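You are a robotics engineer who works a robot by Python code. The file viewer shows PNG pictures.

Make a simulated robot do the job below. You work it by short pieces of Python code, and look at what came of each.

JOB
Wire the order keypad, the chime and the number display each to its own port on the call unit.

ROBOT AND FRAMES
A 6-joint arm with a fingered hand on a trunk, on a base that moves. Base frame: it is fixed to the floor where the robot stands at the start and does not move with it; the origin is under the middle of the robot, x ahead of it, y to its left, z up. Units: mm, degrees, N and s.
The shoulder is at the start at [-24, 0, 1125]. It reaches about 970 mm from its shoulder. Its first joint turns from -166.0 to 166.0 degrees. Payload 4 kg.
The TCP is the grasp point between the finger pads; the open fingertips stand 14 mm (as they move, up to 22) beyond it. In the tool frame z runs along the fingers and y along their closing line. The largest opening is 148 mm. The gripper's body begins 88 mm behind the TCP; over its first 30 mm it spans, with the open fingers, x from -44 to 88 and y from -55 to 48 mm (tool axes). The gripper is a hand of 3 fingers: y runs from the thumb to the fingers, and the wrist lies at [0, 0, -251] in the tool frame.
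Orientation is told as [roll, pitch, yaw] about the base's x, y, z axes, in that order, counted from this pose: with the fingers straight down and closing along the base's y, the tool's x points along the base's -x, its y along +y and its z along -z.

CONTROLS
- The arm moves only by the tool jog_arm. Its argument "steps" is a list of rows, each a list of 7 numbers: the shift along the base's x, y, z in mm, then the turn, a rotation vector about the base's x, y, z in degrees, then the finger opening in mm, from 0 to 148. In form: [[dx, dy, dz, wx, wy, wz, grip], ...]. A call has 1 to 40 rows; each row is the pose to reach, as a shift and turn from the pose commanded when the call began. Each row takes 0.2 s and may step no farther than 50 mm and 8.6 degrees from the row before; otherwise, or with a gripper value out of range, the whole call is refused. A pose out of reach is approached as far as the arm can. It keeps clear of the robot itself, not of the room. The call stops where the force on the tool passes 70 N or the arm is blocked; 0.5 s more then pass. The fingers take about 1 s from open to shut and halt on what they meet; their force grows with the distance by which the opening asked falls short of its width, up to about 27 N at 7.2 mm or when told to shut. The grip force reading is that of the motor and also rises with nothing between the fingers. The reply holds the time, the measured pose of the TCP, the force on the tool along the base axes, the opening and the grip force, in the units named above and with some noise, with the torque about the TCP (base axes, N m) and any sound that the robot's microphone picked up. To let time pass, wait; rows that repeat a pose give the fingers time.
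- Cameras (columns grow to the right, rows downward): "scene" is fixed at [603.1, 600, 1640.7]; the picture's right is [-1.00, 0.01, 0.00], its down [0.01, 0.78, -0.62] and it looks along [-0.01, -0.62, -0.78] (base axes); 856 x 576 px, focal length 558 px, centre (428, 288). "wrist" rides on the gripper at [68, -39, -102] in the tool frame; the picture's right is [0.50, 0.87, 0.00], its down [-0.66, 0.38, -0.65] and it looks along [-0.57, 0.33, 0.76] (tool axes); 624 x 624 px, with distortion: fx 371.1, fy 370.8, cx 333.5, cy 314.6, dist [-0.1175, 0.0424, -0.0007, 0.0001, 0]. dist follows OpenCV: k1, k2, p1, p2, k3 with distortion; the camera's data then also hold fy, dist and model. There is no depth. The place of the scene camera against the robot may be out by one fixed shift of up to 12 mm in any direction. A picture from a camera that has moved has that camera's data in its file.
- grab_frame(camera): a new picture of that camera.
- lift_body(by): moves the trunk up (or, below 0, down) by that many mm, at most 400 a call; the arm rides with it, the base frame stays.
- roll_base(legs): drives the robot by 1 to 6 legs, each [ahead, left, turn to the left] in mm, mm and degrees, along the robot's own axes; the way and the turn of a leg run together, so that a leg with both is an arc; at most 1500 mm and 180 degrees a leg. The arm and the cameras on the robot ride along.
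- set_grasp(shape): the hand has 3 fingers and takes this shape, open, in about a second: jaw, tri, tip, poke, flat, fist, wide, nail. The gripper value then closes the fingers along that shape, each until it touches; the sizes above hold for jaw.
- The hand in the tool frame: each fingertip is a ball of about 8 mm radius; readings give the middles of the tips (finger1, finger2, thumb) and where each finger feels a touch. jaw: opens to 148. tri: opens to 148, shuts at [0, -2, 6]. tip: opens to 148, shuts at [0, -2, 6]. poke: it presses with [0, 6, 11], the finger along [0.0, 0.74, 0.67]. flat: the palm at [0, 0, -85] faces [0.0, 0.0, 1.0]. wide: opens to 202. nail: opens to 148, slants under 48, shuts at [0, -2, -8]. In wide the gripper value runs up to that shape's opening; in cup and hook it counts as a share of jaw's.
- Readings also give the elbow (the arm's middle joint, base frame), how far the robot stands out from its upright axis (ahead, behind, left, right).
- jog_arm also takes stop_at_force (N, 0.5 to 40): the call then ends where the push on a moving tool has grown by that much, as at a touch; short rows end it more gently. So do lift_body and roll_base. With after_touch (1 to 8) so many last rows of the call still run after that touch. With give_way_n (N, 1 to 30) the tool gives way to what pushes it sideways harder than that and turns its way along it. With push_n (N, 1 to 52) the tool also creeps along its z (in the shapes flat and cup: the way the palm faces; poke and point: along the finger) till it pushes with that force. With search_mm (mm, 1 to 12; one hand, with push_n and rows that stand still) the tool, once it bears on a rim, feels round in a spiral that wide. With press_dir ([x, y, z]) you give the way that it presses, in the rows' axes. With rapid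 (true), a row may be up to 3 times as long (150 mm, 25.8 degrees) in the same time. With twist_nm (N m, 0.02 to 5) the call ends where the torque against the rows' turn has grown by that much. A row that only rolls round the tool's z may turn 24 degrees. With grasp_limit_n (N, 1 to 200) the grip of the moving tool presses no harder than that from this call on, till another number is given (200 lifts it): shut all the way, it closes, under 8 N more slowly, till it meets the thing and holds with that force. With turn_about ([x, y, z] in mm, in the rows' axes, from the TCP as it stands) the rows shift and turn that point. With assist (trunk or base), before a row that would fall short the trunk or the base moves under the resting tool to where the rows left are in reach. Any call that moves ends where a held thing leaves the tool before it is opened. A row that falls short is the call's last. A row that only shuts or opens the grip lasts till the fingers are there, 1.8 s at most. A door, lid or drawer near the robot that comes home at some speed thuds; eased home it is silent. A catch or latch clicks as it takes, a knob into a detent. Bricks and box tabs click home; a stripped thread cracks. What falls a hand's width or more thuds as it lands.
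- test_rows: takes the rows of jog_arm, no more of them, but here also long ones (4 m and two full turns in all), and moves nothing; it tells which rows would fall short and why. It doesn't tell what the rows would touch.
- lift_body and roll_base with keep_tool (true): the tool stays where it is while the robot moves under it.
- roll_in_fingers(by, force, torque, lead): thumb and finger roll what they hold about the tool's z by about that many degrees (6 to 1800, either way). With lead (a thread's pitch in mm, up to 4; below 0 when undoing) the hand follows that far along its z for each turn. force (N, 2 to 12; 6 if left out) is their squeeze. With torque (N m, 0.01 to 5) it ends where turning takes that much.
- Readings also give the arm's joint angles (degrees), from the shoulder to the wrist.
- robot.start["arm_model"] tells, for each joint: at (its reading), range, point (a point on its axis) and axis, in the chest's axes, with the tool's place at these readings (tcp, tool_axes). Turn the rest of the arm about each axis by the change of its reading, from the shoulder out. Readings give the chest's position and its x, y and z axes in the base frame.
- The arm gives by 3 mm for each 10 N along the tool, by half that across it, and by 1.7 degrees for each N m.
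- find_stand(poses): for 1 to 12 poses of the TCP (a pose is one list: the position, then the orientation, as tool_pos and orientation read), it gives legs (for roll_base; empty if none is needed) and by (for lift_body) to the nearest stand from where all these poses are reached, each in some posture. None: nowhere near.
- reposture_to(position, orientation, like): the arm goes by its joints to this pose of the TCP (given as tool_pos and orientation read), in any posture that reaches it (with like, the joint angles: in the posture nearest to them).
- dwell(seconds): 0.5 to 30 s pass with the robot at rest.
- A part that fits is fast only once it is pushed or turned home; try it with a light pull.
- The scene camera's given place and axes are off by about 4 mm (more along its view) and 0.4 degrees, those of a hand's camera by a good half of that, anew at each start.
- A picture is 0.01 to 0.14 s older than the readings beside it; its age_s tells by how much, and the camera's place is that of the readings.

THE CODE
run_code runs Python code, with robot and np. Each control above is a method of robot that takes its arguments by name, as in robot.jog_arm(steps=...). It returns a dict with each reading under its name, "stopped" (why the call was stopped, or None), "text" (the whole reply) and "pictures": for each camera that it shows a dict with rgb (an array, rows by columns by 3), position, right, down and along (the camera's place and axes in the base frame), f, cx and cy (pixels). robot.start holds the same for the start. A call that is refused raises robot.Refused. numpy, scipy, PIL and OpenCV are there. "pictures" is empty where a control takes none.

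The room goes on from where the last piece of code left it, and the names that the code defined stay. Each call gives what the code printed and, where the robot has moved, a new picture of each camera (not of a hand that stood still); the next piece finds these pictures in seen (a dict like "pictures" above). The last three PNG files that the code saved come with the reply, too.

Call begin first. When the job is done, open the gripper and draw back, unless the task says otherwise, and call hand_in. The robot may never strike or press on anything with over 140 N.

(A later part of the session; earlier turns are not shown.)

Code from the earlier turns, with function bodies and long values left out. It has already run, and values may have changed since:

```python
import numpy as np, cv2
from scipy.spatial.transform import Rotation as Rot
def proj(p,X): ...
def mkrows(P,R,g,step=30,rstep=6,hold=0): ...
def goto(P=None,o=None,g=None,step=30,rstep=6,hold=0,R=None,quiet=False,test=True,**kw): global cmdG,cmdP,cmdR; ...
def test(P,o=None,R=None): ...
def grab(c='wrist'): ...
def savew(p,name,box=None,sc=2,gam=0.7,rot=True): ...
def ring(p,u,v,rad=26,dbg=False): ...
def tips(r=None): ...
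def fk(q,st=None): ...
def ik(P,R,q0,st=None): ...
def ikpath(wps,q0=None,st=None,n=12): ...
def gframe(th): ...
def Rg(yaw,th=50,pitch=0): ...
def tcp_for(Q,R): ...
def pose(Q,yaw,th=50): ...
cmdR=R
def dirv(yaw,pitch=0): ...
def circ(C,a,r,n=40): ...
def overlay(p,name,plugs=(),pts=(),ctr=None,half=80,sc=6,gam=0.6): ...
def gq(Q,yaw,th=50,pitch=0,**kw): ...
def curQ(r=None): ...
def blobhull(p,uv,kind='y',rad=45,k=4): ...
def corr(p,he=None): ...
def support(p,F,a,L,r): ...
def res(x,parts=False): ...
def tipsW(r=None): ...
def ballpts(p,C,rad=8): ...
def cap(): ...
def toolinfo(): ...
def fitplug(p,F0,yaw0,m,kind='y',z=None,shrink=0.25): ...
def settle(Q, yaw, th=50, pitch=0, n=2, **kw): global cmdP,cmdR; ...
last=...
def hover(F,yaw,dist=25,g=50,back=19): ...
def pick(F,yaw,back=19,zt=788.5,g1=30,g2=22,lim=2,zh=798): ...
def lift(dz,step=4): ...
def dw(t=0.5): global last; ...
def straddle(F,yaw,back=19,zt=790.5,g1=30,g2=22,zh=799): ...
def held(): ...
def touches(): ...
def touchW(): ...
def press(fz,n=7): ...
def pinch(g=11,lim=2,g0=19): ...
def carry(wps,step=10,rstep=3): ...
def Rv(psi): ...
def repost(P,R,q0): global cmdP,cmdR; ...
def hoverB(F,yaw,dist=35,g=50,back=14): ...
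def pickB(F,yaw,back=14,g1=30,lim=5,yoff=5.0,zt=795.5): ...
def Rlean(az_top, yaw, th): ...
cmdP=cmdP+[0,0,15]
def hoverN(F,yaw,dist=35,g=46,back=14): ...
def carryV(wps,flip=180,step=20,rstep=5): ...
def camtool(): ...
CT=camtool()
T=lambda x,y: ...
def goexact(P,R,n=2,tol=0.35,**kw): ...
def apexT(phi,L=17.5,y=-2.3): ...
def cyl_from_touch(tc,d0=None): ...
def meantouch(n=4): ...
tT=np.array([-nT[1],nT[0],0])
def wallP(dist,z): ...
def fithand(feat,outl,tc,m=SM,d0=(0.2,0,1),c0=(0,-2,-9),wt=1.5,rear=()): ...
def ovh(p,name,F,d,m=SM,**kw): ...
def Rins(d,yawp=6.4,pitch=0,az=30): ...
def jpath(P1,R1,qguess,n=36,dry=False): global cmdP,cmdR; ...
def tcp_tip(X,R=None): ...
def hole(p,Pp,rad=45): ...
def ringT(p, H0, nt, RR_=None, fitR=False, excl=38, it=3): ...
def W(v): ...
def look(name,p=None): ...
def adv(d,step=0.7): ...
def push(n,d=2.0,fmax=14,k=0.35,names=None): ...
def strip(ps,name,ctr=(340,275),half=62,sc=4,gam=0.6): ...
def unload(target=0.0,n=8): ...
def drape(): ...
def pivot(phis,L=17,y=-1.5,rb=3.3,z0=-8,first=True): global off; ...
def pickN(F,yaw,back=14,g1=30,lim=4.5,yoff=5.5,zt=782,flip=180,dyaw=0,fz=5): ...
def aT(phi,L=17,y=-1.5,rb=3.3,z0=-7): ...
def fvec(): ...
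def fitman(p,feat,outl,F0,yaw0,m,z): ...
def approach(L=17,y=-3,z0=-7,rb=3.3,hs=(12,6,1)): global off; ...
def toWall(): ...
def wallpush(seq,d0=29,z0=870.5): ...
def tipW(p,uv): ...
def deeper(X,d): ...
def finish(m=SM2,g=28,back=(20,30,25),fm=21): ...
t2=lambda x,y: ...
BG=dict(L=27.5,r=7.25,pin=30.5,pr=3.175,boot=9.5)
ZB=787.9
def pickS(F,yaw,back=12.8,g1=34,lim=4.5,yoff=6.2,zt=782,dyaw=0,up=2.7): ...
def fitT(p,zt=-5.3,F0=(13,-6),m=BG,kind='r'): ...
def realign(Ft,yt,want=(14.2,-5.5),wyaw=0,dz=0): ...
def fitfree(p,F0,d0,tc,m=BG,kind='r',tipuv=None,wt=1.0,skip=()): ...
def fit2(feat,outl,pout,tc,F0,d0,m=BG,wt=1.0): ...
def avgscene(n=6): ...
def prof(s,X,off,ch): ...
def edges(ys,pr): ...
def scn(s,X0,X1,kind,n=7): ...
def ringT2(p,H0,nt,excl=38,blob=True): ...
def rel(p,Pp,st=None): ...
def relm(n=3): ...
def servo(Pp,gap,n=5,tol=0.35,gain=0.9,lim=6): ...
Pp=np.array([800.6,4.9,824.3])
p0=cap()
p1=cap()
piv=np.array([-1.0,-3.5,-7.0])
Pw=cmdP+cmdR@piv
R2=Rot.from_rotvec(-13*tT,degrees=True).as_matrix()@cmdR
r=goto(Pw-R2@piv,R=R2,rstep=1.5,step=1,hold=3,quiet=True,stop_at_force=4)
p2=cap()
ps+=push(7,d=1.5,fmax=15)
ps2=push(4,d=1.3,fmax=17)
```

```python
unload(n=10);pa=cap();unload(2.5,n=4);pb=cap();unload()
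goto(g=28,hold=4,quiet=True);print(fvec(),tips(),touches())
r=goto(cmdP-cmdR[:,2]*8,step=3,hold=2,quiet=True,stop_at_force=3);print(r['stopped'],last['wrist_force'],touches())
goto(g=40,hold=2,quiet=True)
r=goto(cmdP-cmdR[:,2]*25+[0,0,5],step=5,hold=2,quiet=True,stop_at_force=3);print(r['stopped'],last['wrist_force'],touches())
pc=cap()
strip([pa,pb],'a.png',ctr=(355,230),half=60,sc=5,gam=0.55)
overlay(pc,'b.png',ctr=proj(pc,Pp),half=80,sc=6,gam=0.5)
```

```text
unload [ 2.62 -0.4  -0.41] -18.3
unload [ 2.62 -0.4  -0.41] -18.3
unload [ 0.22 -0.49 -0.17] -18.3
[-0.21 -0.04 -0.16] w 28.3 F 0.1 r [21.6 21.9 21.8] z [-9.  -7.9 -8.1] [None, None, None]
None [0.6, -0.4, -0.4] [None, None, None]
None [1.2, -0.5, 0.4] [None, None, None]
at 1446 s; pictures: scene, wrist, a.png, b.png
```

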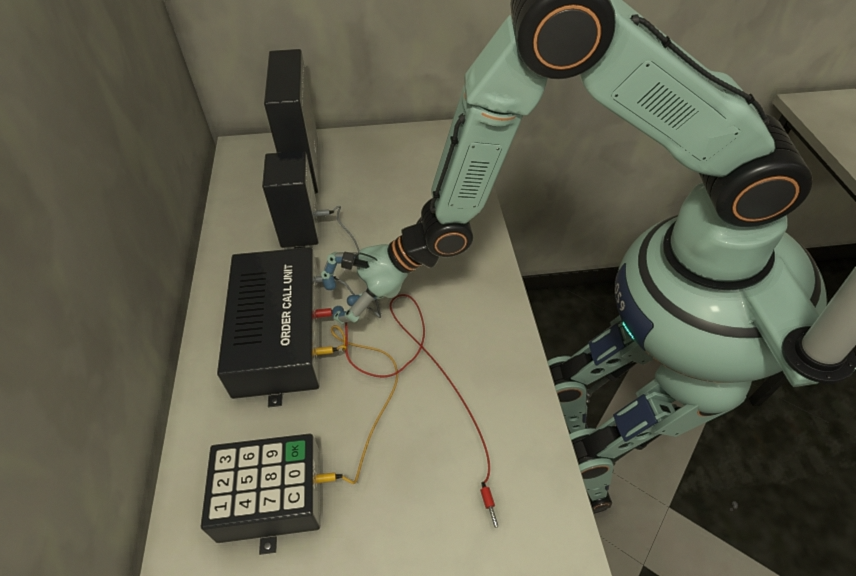

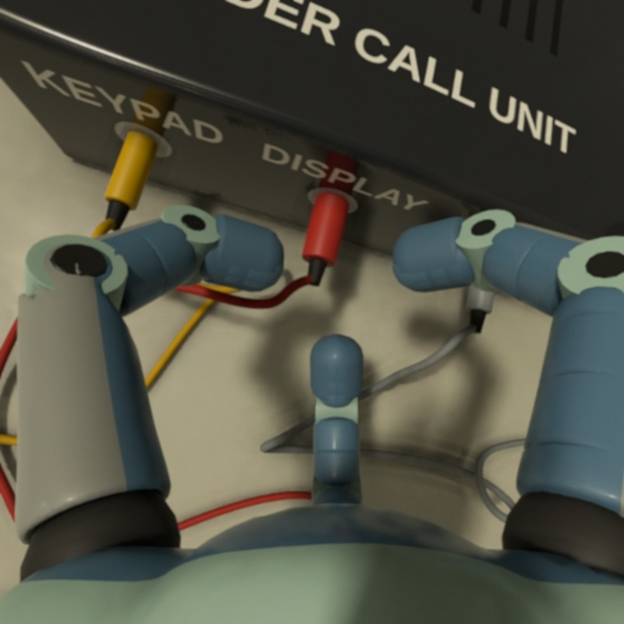

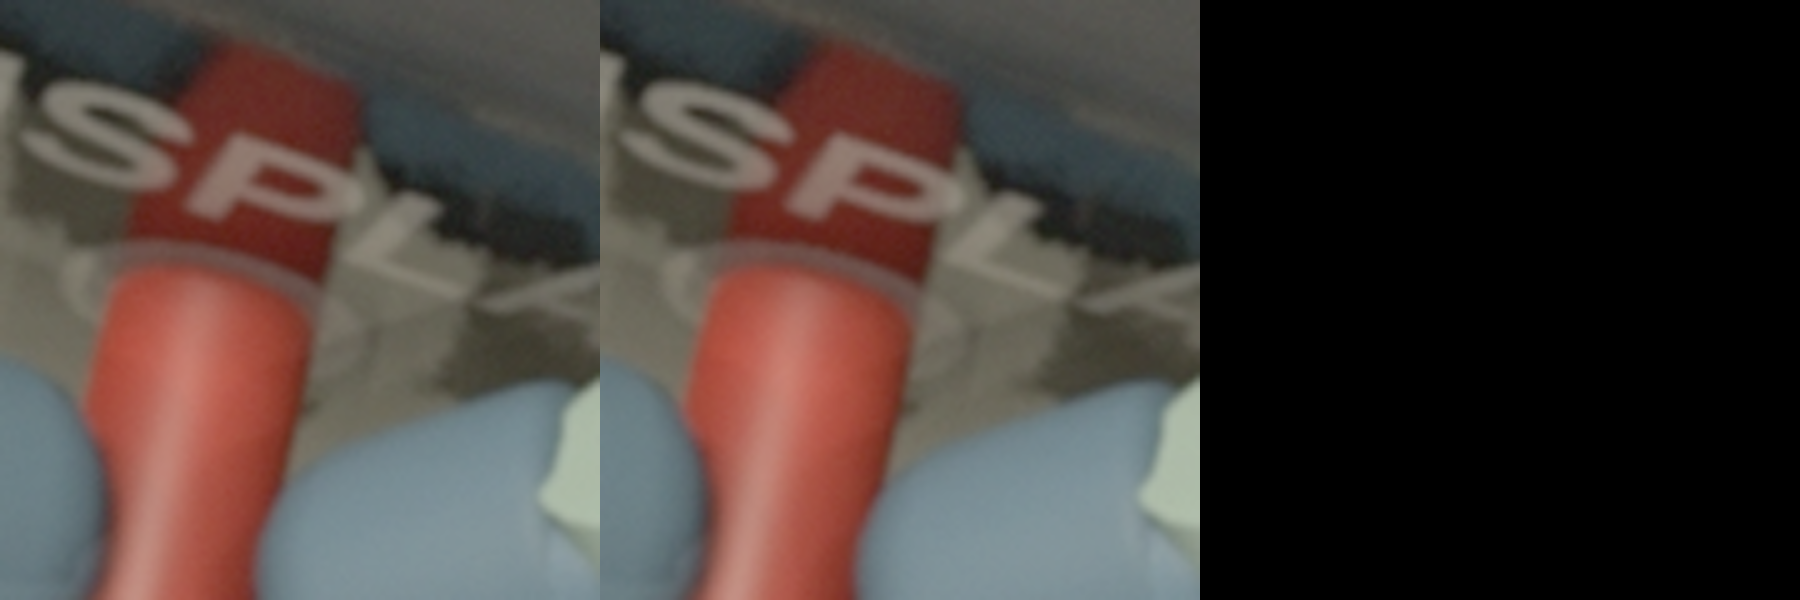

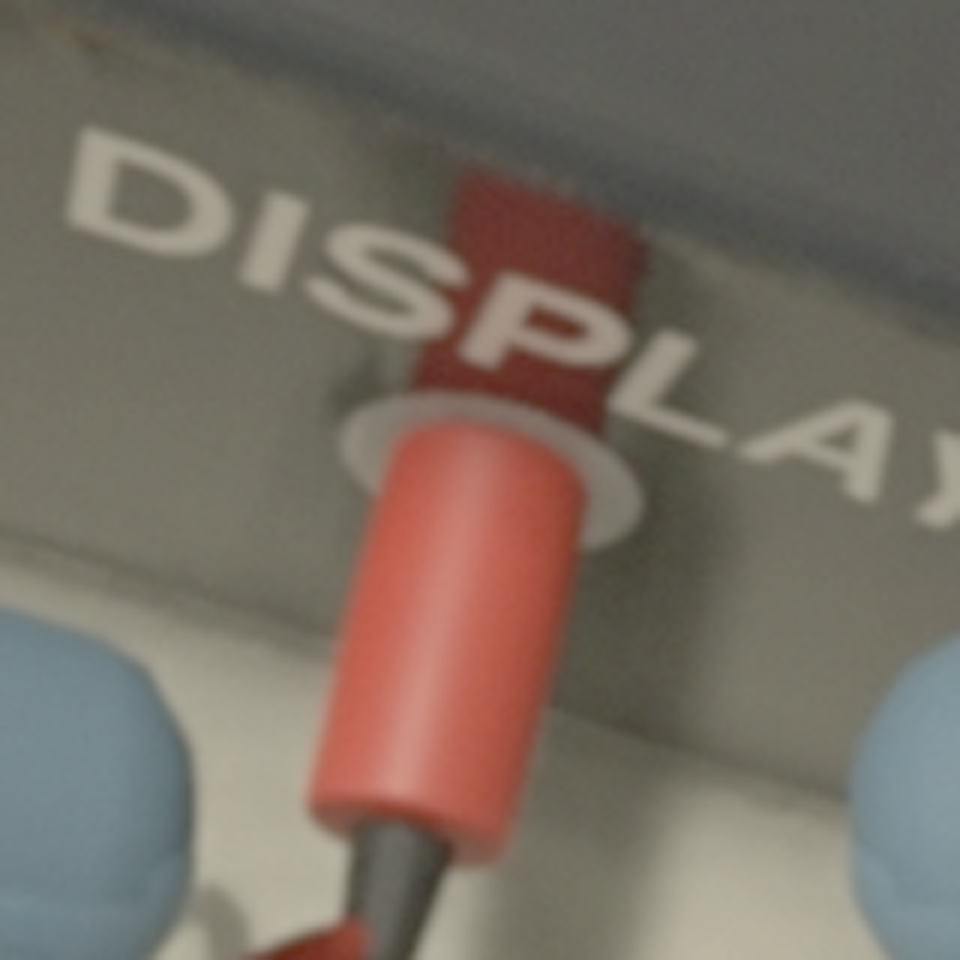

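```python
r=goto(cmdP+[-35,0,45],step=8,hold=1,quiet=True,stop_at_force=3);print(r['stopped'],last['tool_pos'])
r=jpath([660,0,910],Rv(-183.6),[4,32,0,100,0,40,96],n=28)
for psi,P_ in [(-130,[620,100,910]),(-76,[570,200,900])]:
    r=goto(P_,R=Rv(psi),g=52,rstep=6,hold=1,quiet=True);print(r['tool_pos'],r['joint angles'],r['stopped'])
F=np.array([510,335,ZB]);yaw=103
p=hoverN(F,yaw,g=52,dist=45);print(last['joint angles'])
F,yaw=fitplug(p,F,yaw,BG,kind='r',z=ZB)
overlay(p,'a.png',plugs=[(F,dirv(yaw),BG)],ctr=(340,275),half=110,sc=4,gam=0.7)
```

```text
None [723.0, -3.0, 895.6]
jpath [  7.  33.   0. 126. -10. -36. 104.] -> [  5.  30.   0. 102.   1.  41.  94.]
max step 2.0
every row is in reach
{'stopped': None, 'time_s': 1454.5, 'tool_pos': [657.9, 1.7, 909.4], 'orientation': [0.0, 0.0, 176.4], 'wrist_force': [-0.5, 0.1, -0.4], 'moment': [-0.02, 0.05, -0.04], 'gripper_width': 38.8, 'gripper_force': 0.0, 'joint angles': [4.5, 30.0, 0.0, 102.1, 0.8, 40.4, 94.7]}
[618.2, 100.7, 910.2] [-7.9, 27.2, 0.0, 107.8, -2.5, 37.5, 56.1] None
[568.8, 201.2, 900.0] [-21.5, 27.6, 0.0, 110.4, -5.7, 35.2, 18.1] None
[-39.5, 39.8, 0.0, 105.3, -10.6, 29.6, 41.8]
fit [512.47 335.44 102.94] rms 0.49
at 1461 s; pictures: scene, wrist, a.png
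```

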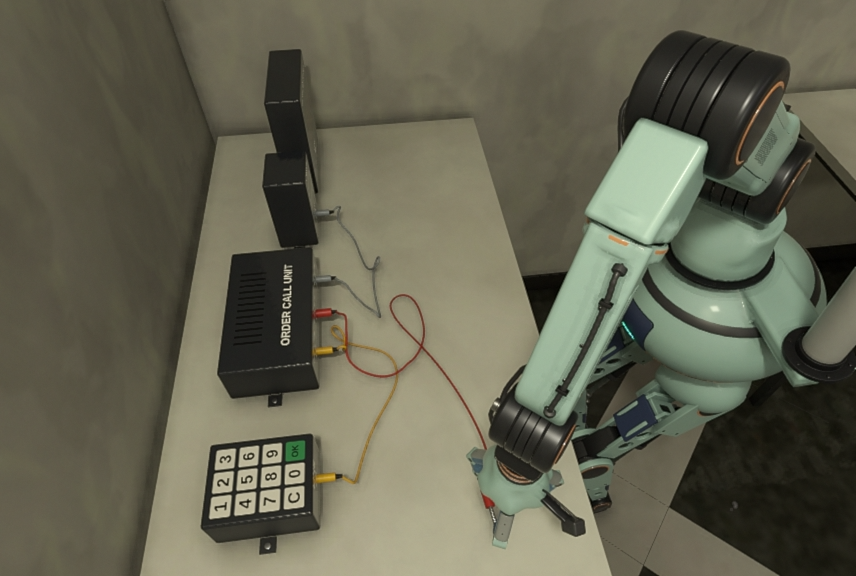

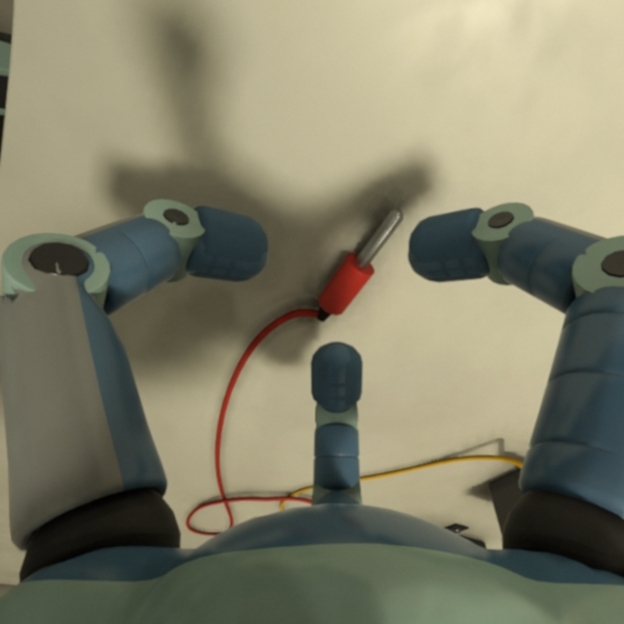

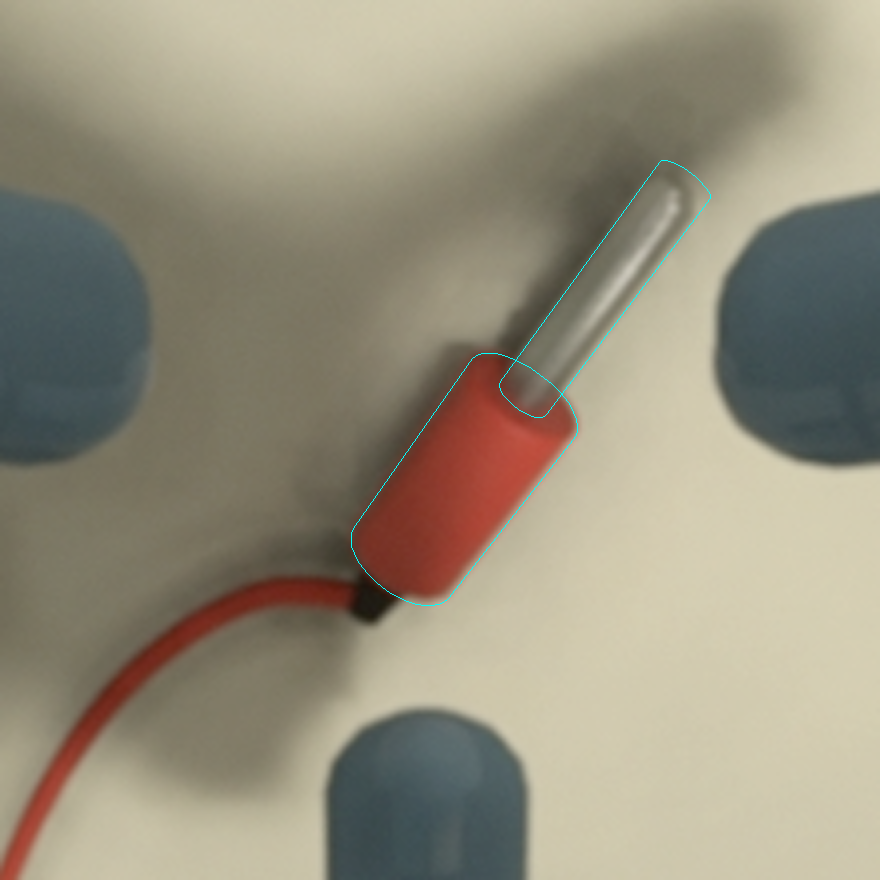

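```python
pa=pickS(F,yaw,back=13.7,g1=35,yoff=6.0,up=2.9)
Ft,yt=fitT(pa,zt=last['tool_pos'][2]-ZB)
ovh(pa,'a.png',Ft,dirv(yt),BG,ctr=(340,265),half=110,sc=4,gam=0.7)
```

```text
err [ 1.79 -0.27 -0.5 ]
[522.1, 325.2, 786.1] w 34.1 F 0.1 r [25.  25.2 25.6] z [-7.3 -7.8 -9.1] [0.18, -0.03, 0.49] [None, None, None]
[521.39 323.43 783.2 ] [521.9, 322.8, 782.8] w 34.1 F 0.1 r [25.  25.2 25.6] z [-7.3 -7.8 -9.1] [-0.05, -0.15, -0.12] [None, None, None]
fit [16.23 -5.74  0.7 ] rms 0.68
at 1466 s; pictures: scene, wrist, a.png
```

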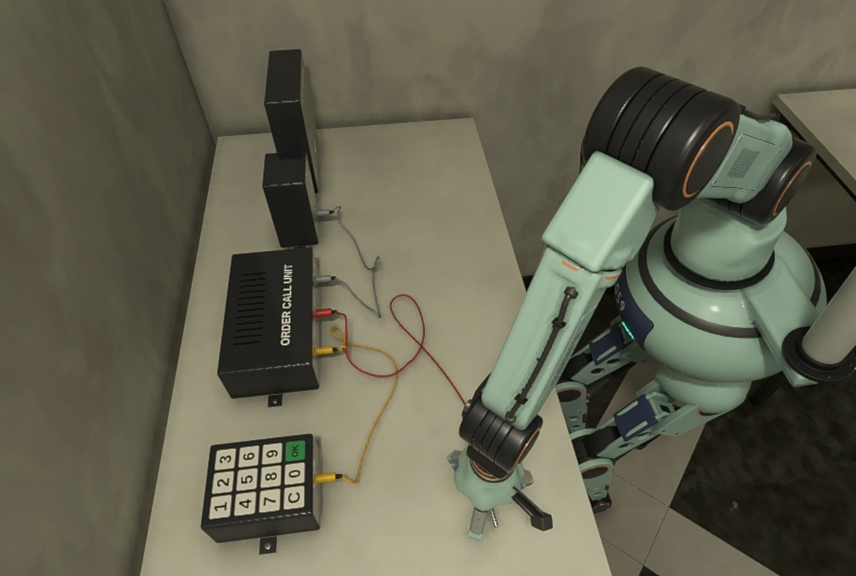

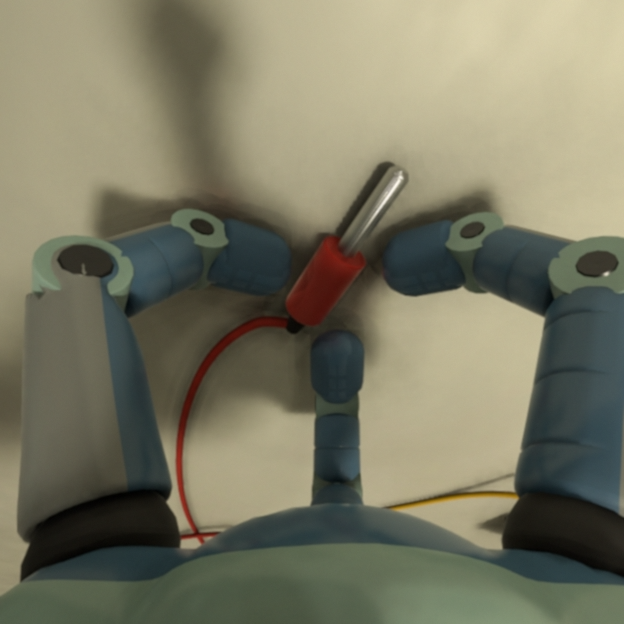

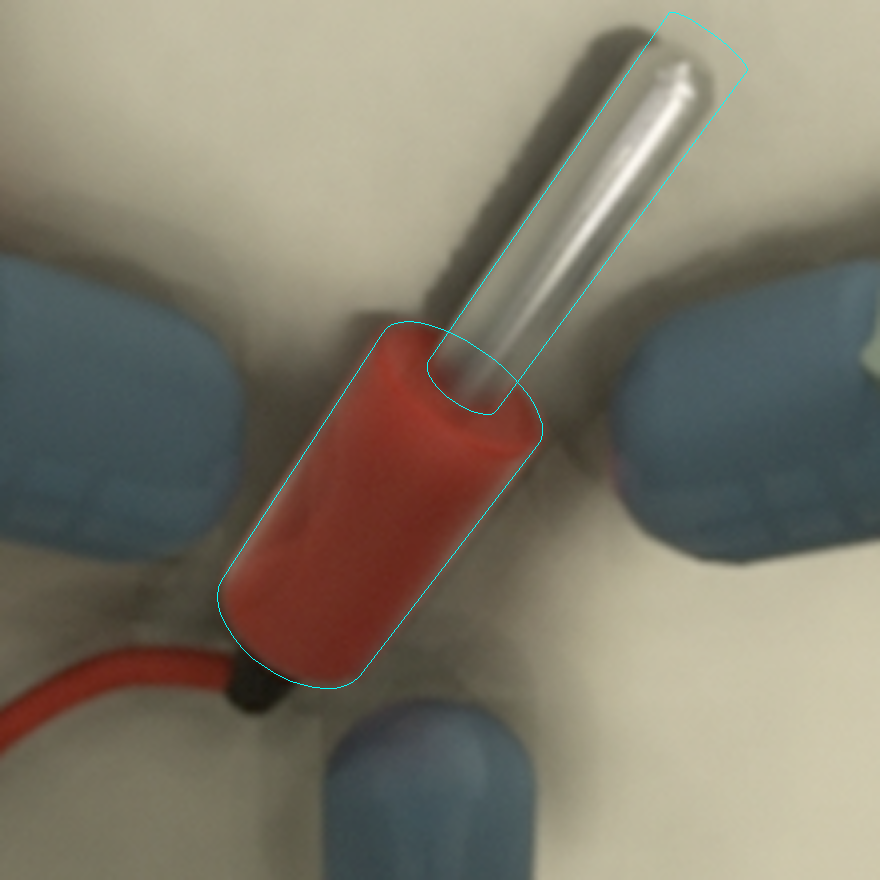

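```python
goto(cmdP+cmdR@np.array([1.5,0.3,0]),step=1,hold=3,quiet=True)
for i in range(8):
    goto(cmdP+[0,0,-0.8],hold=3,quiet=True);print(round(cmdP[2],1),last['tool_pos'],last['mean force'],touches())
    if last['mean force'][2]>1.0:break
f_=last['mean force'][2];zc=cmdP[2]+0.35*f_;print('contact cmd z',zc)
p0=cap()
goto([cmdP[0],cmdP[1],zc+2.8],step=1,hold=3,quiet=True);print(last['tool_pos'])
pa=cap();Ft,yt=fitT(p0,zt=-7.4);Ft,yt=fitT(pa,zt=-4.8)
ovh(pa,'a.png',Ft,dirv(yt),BG,ctr=(340,265),half=110,sc=4,gam=0.7)
```

```text
782.8 [522.2, 323.7, 783.7] [0.36, 0.08, 0.34] [None, None, None]
782.0 [521.1, 324.6, 782.2] [0.06, -0.36, -0.32] [None, None, None]
781.2 [520.4, 324.2, 781.4] [-0.01, -0.1, -0.22] [None, None, None]
780.4 [520.0, 323.8, 780.7] [0.01, -0.09, 0.24] [None, None, None]
779.6 [519.9, 323.8, 780.7] [0.29, 0.16, -0.13] [None, None, None]
778.8 [519.8, 323.5, 780.8] [0.27, 0.23, 2.03] [[18.3, 8.9, -0.4], None, [1.2, -25.1, 0.0]]
contact cmd z 779.5105000000002
[521.8, 323.2, 781.9]
fit [13.65 -4.3   1.34] rms 0.94
fit [13.17 -5.25  0.93] rms 1.18
at 1474 s; pictures: scene, wrist, a.png
```

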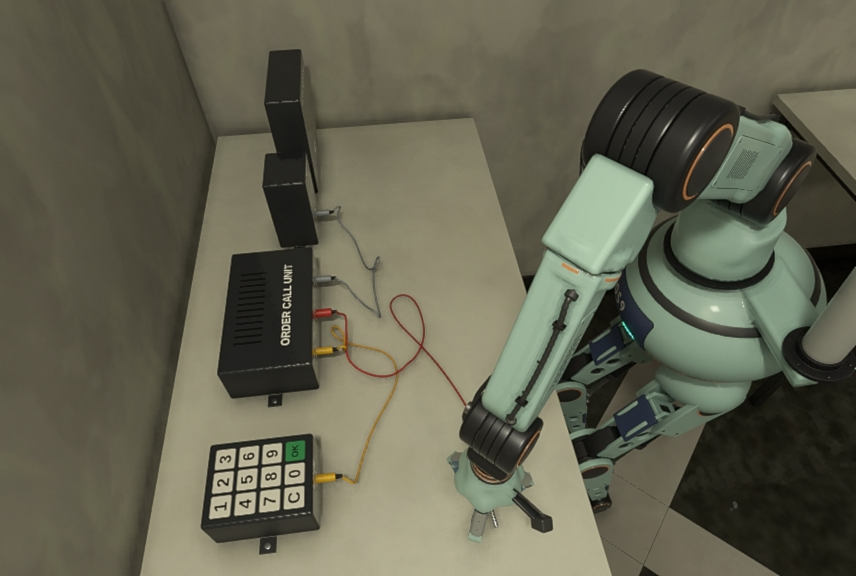

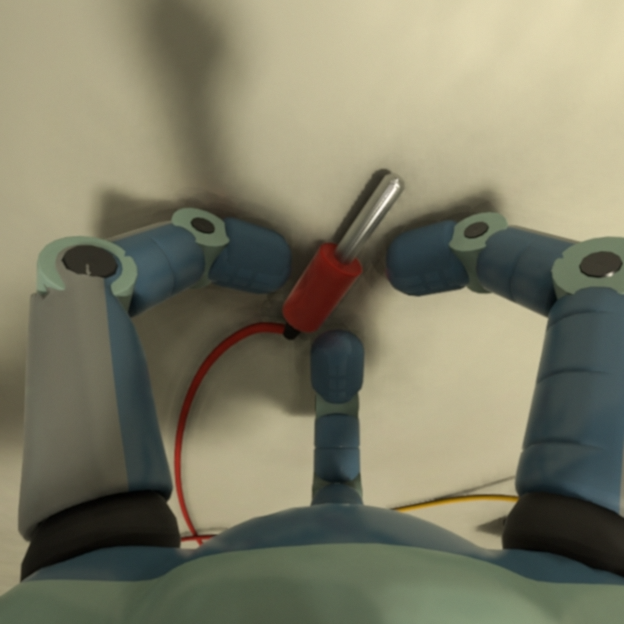

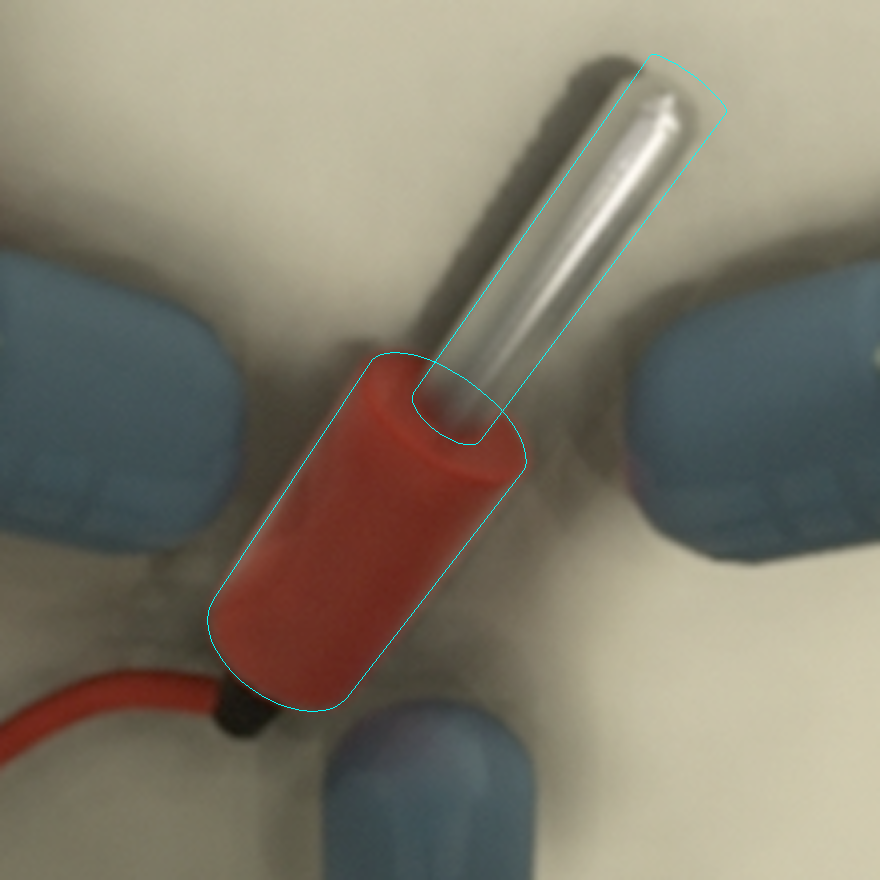

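```python
goto(cmdP+[0,0,1.3],step=1,hold=3,quiet=True);print(last['tool_pos'])
pa=cap();Ft,yt=fitT(pa,zt=last['tool_pos'][2]-ZB-0.2)
for i in range(3):
    if 13.5<Ft[0]<14.3 and -8.5<Ft[1]<-5 and abs(yt)<2:break
    pa,Ft,yt=realign(Ft,yt,want=(13.9,-6.5))
if 13.4<Ft[0]<14.6:
    goto(g=0,hold=8,quiet=True,grasp_limit_n=4.5);dw(0.5);print(last['tool_pos'],tips(),last['mean force'],touches());pb=cap()
    goto(cmdP+[0,0,10],step=3,hold=3,quiet=True);print(last['tool_pos'],tips(),last['mean force'],touches());pc=cap()
    strip([pa,pb,pc],'a.png',ctr=(345,255),half=100,sc=3,gam=0.7)
```

```text
[521.1, 324.6, 782.7]
fit [14.23 -5.78  0.86] rms 0.74
[521.2, 324.7, 783.2] w 17.8 F 4.2 r [13.2 14.3 17.7] z [-9.  -9.9 -8.4] [-0.15, -0.28, 0.27] [[9.1, 2.0, -4.6], [-11.0, 2.5, -5.9], [0.6, -11.9, -6.8]]
[520.8, 323.8, 794.9] w 17.8 F 4.3 r [13.2 14.3 17.7] z [-9.  -9.9 -8.4] [-0.16, 0.1, 0.25] [[9.8, 2.0, -3.3], [-10.7, 2.4, -6.3], [0.1, -11.8, -7.2]]
at 1480 s; pictures: scene, wrist, a.png
```

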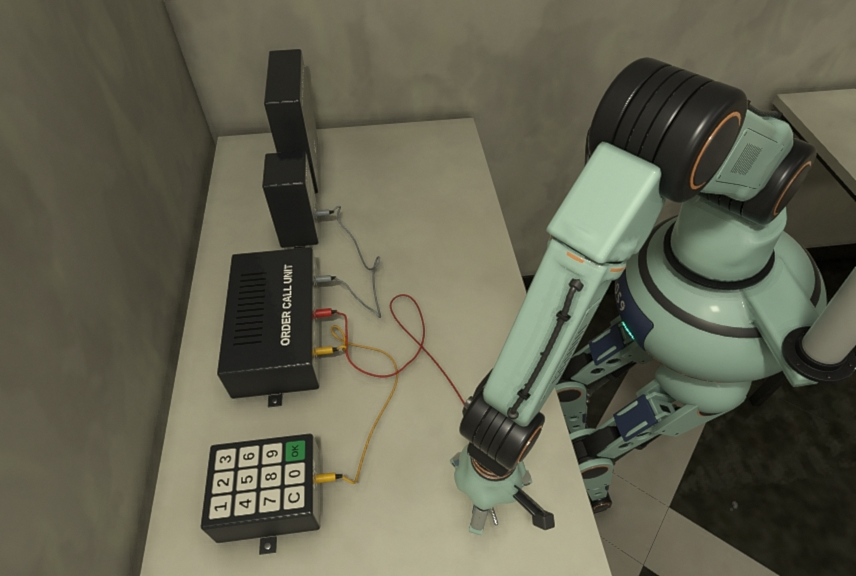

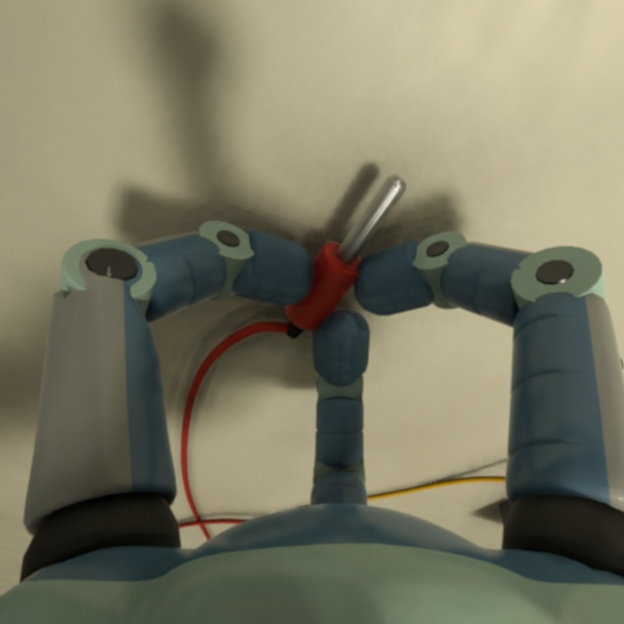

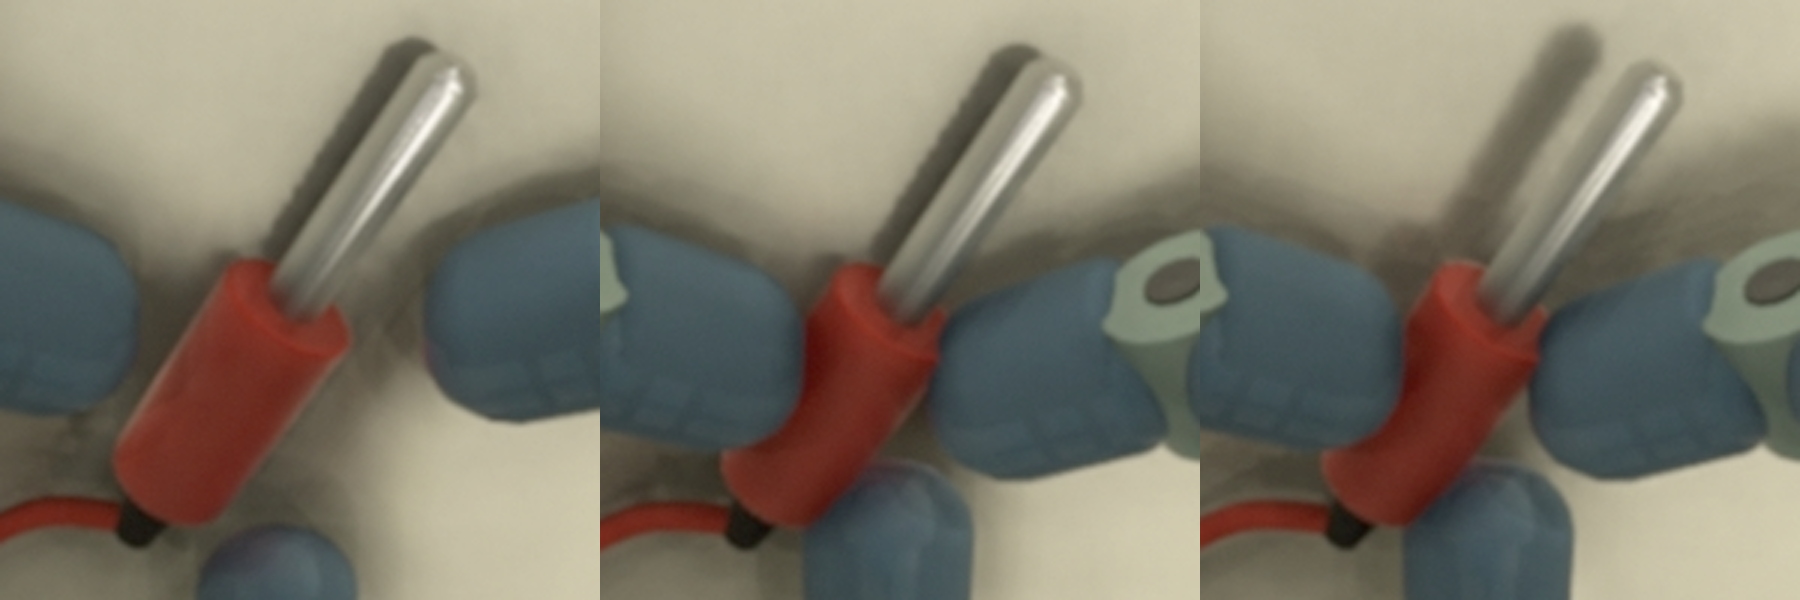

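```python
goto(cmdP+[0,0,15],step=4,hold=1,quiet=True)
ok=carryV([((560,250,840),120),((620,170,870),150),((680,130,885),171.4),((735,170,890),171.4),((755,158,890),171.4)],step=15)
tc=meantouch();print(tc,tips(),last['fingertips']);p=cap()
pt=dict(CT);pt['rgb']=p['rgb']
Tf=overlay(pt,'a.png',ctr=(350,255),half=100,sc=5,gam=0.7)
```

```text
[558.5, 250.2, 839.3] w 18.2 F 4.6 r [13.2 14.3 17.7] z [-9.  -9.9 -8.4] [-26.7, 36.5, 0.0, 107.1, -7.4, 29.6, 9.2] None [0.1, -0.1, 0.2]
[618.3, 170.1, 869.7] w 18.2 F 4.4 r [13.2 14.3 17.7] z [-9.  -9.9 -8.4] [-15.5, 34.0, 0.0, 103.5, -4.1, 35.3, -35.1] None [0.0, -1.0, -1.2]
[676.9, 131.8, 887.1] w 18.2 F 4.5 r [13.1 14.3 17.7] z [-10.   -9.9  -8.4] [-9.3, 36.7, 0.0, 93.7, -1.8, 41.7, -64.4] None [-0.5, -0.8, 0.1]
[732.0, 170.3, 888.3] w 18.2 F 5.1 r [13.1 14.3 17.7] z [-10.   -9.9  -8.4] [-11.5, 44.7, 0.0, 76.4, -2.0, 51.1, -62.3] None [0.1, 0.5, -0.2]
[753.2, 159.5, 889.5] w 18.2 F 4.2 r [13.1 14.3 17.7] z [-10.   -9.9  -8.4] [-9.9, 46.9, 0.0, 71.5, -1.5, 53.9, -64.2] None [-0.1, 0.5, 0.5]
[[ 10.     2.05  -4.  ]
 [-10.45   2.02  -5.05]
 [ -0.02 -12.    -6.95]] w 18.2 F 4.3 r [13.1 14.3 17.7] z [-10.   -9.9  -8.4] [[10.9, 7.3, -10.0], [-11.6, 8.3, -9.9], [-0.2, -17.7, -8.4]]
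at 1491 s; pictures: scene, wrist, a.png
```

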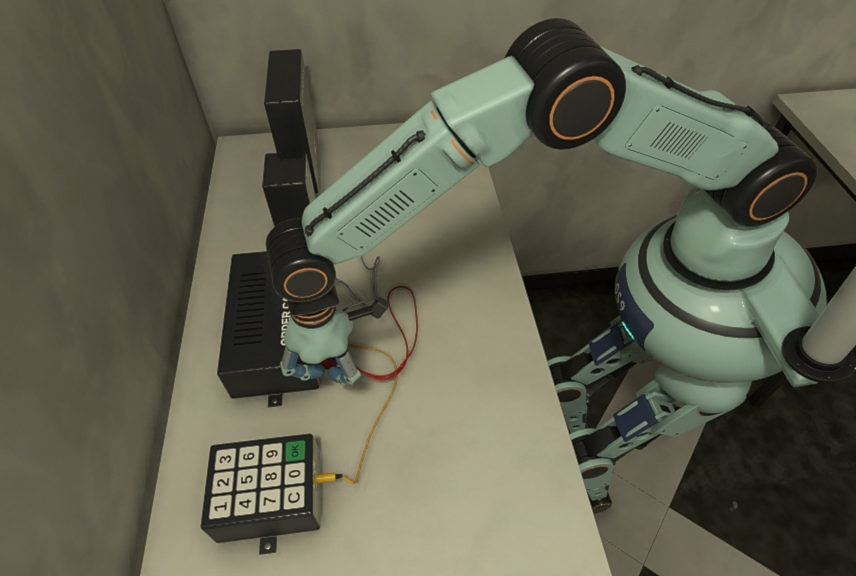

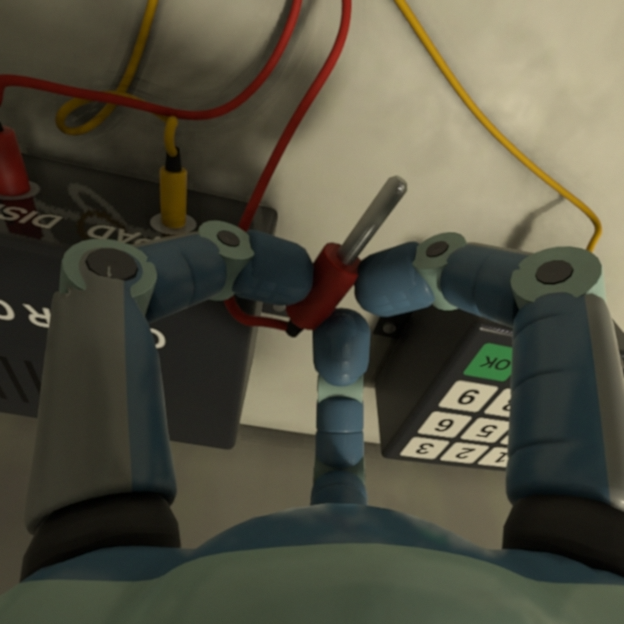

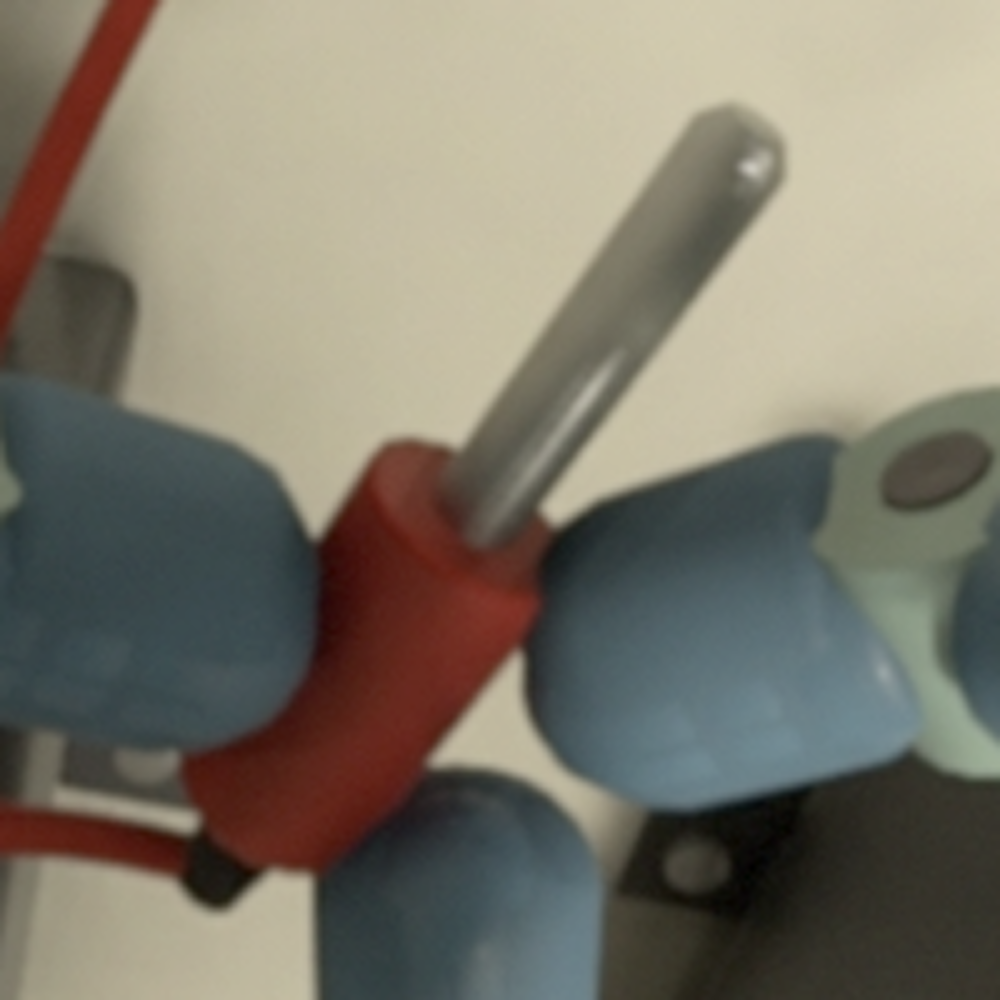

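```python
Fh,dh=fit2([(-27.4,Tf(733,152),1),(0,Tf(470,518),0.5),(37,Tf(212,885),0.3)],[Tf(*u) for u in [(375,460),(410,438),(320,545),(545,520),(183,775),(215,840),(290,868),(430,765),(500,665)]],[Tf(*u) for u in [(675,140),(765,205),(570,295),(660,350),(470,445),(560,480)]],tc,np.array([13,-5,-3.]),np.array([1.,0,0]))
ovh(p,'b.png',Fh,dh,BG,ctr=(345,250),half=110,sc=4,gam=0.7,pts=[Fh-dh*27.5,Fh-dh*37])
print(Fh-dh*27.5,Fh-dh*37)
```

```text
F [12.29 -3.4  -1.38] tip [42.77 -2.78 -0.35] d [1.   0.02 0.03] tilt 88.1 az 1 res [ 0.3  0.3  0.7 -0.5 -0.1  0.1 -0.1  0.1 -0.4 -0.6 -0.4  0.9 -1.6  0.3 -1.  -0.4 -0.5 -1.6 -0.4 -1.9 -1.4 -1.2 -0.7  2.6]
stations [2.3, 22.7, 12.7]
[-15.19  -3.96  -2.31] [-24.68  -4.15  -2.63]
at 1491 s; pictures: b.png
```

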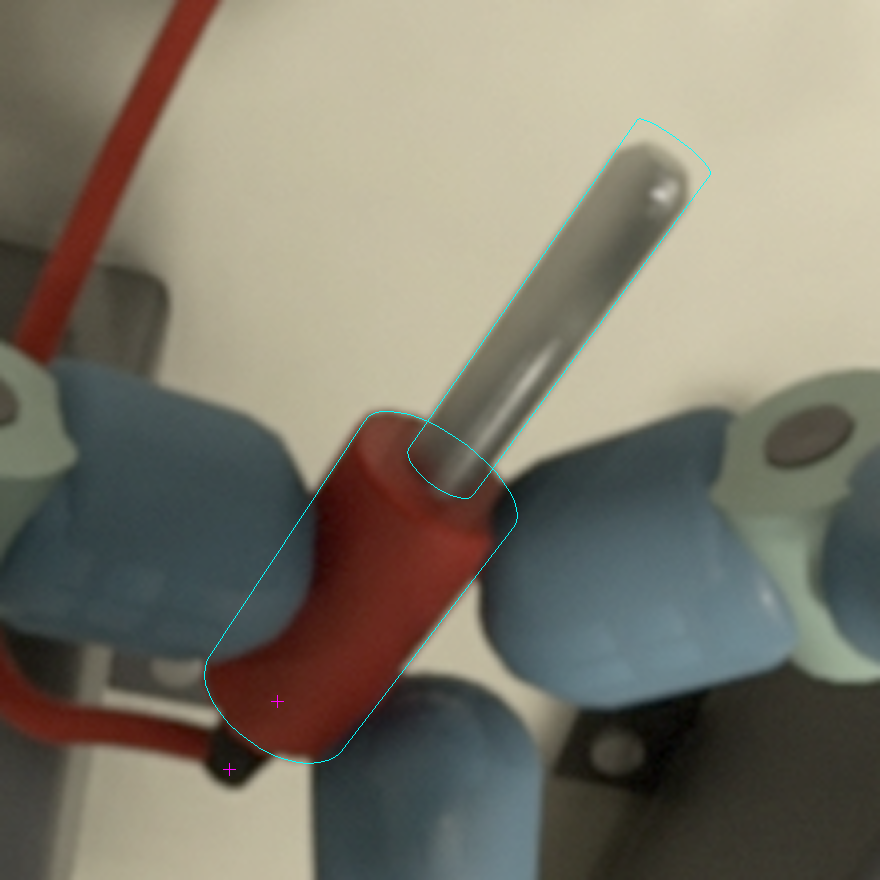

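```python
ps=approach(L=20,y=-2.5,z0=-3,rb=3.0,hs=(12,6,2))
ps+=pivot([0,6,12],L=20,y=-2.5,z0=-3,rb=3.0,first=False)
strip(ps,'a.png',ctr=(335,265),half=100,sc=3,gam=0.6)
```

```text
12 [769.3, 138.2, 878.6] [0.14, 0.27, 0.03] w 18.2 F 4.5 r [13.1 14.3 17.7] z [-10.   -9.9  -8.4] [[9.6, 2.5, -3.5], [-9.6, 2.2, -5.1], [-0.1, -10.7, -7.1]]
6 [768.0, 140.3, 871.5] [0.12, 0.1, -0.47] w 18.2 F 4.1 r [13.1 14.3 17.7] z [-10.   -9.9  -8.4] [[10.2, 2.0, -4.2], [-10.7, 1.3, -5.4], [-0.2, -12.0, -7.1]]
2 [767.2, 138.8, 869.2] [0.32, 0.21, -0.05] w 18.2 F 4.7 r [13.4 14.3 17.7] z [-9.1 -9.9 -8.4] [[9.7, 2.2, -3.8], [-9.3, 1.4, -4.9], [-0.6, -12.8, -6.4]]
off [ 1.59 -0.32 -0.6 ]
0 [766.9, 141.4, 865.7] [-0.16, 0.11, -0.11] w 18.2 F 4.0 r [13.4 14.3 17.7] z [-9.1 -9.9 -8.4] [[10.3, 2.4, -3.5], [-10.1, 2.4, -4.2], [-0.5, -11.7, -7.4]] None
6 [767.0, 141.3, 864.5] [-0.22, -0.05, 0.16] w 18.2 F 4.5 r [13.4 14.3 17.7] z [-9.1 -9.9 -8.4] [[9.7, 2.0, -3.8], [-10.3, 2.3, -5.2], [-0.8, -12.2, -7.3]] None
12 [766.8, 141.6, 861.4] [-0.42, 0.13, 1.64] w 18.1 F 4.3 r [13.9 14.3 17.7] z [-9.4 -9.9 -8.4] [[8.6, 1.7, -2.1], [-9.6, 0.8, -7.2], [-0.2, -13.4, -7.2]] None
at 1502 s; pictures: scene, wrist, a.png
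```

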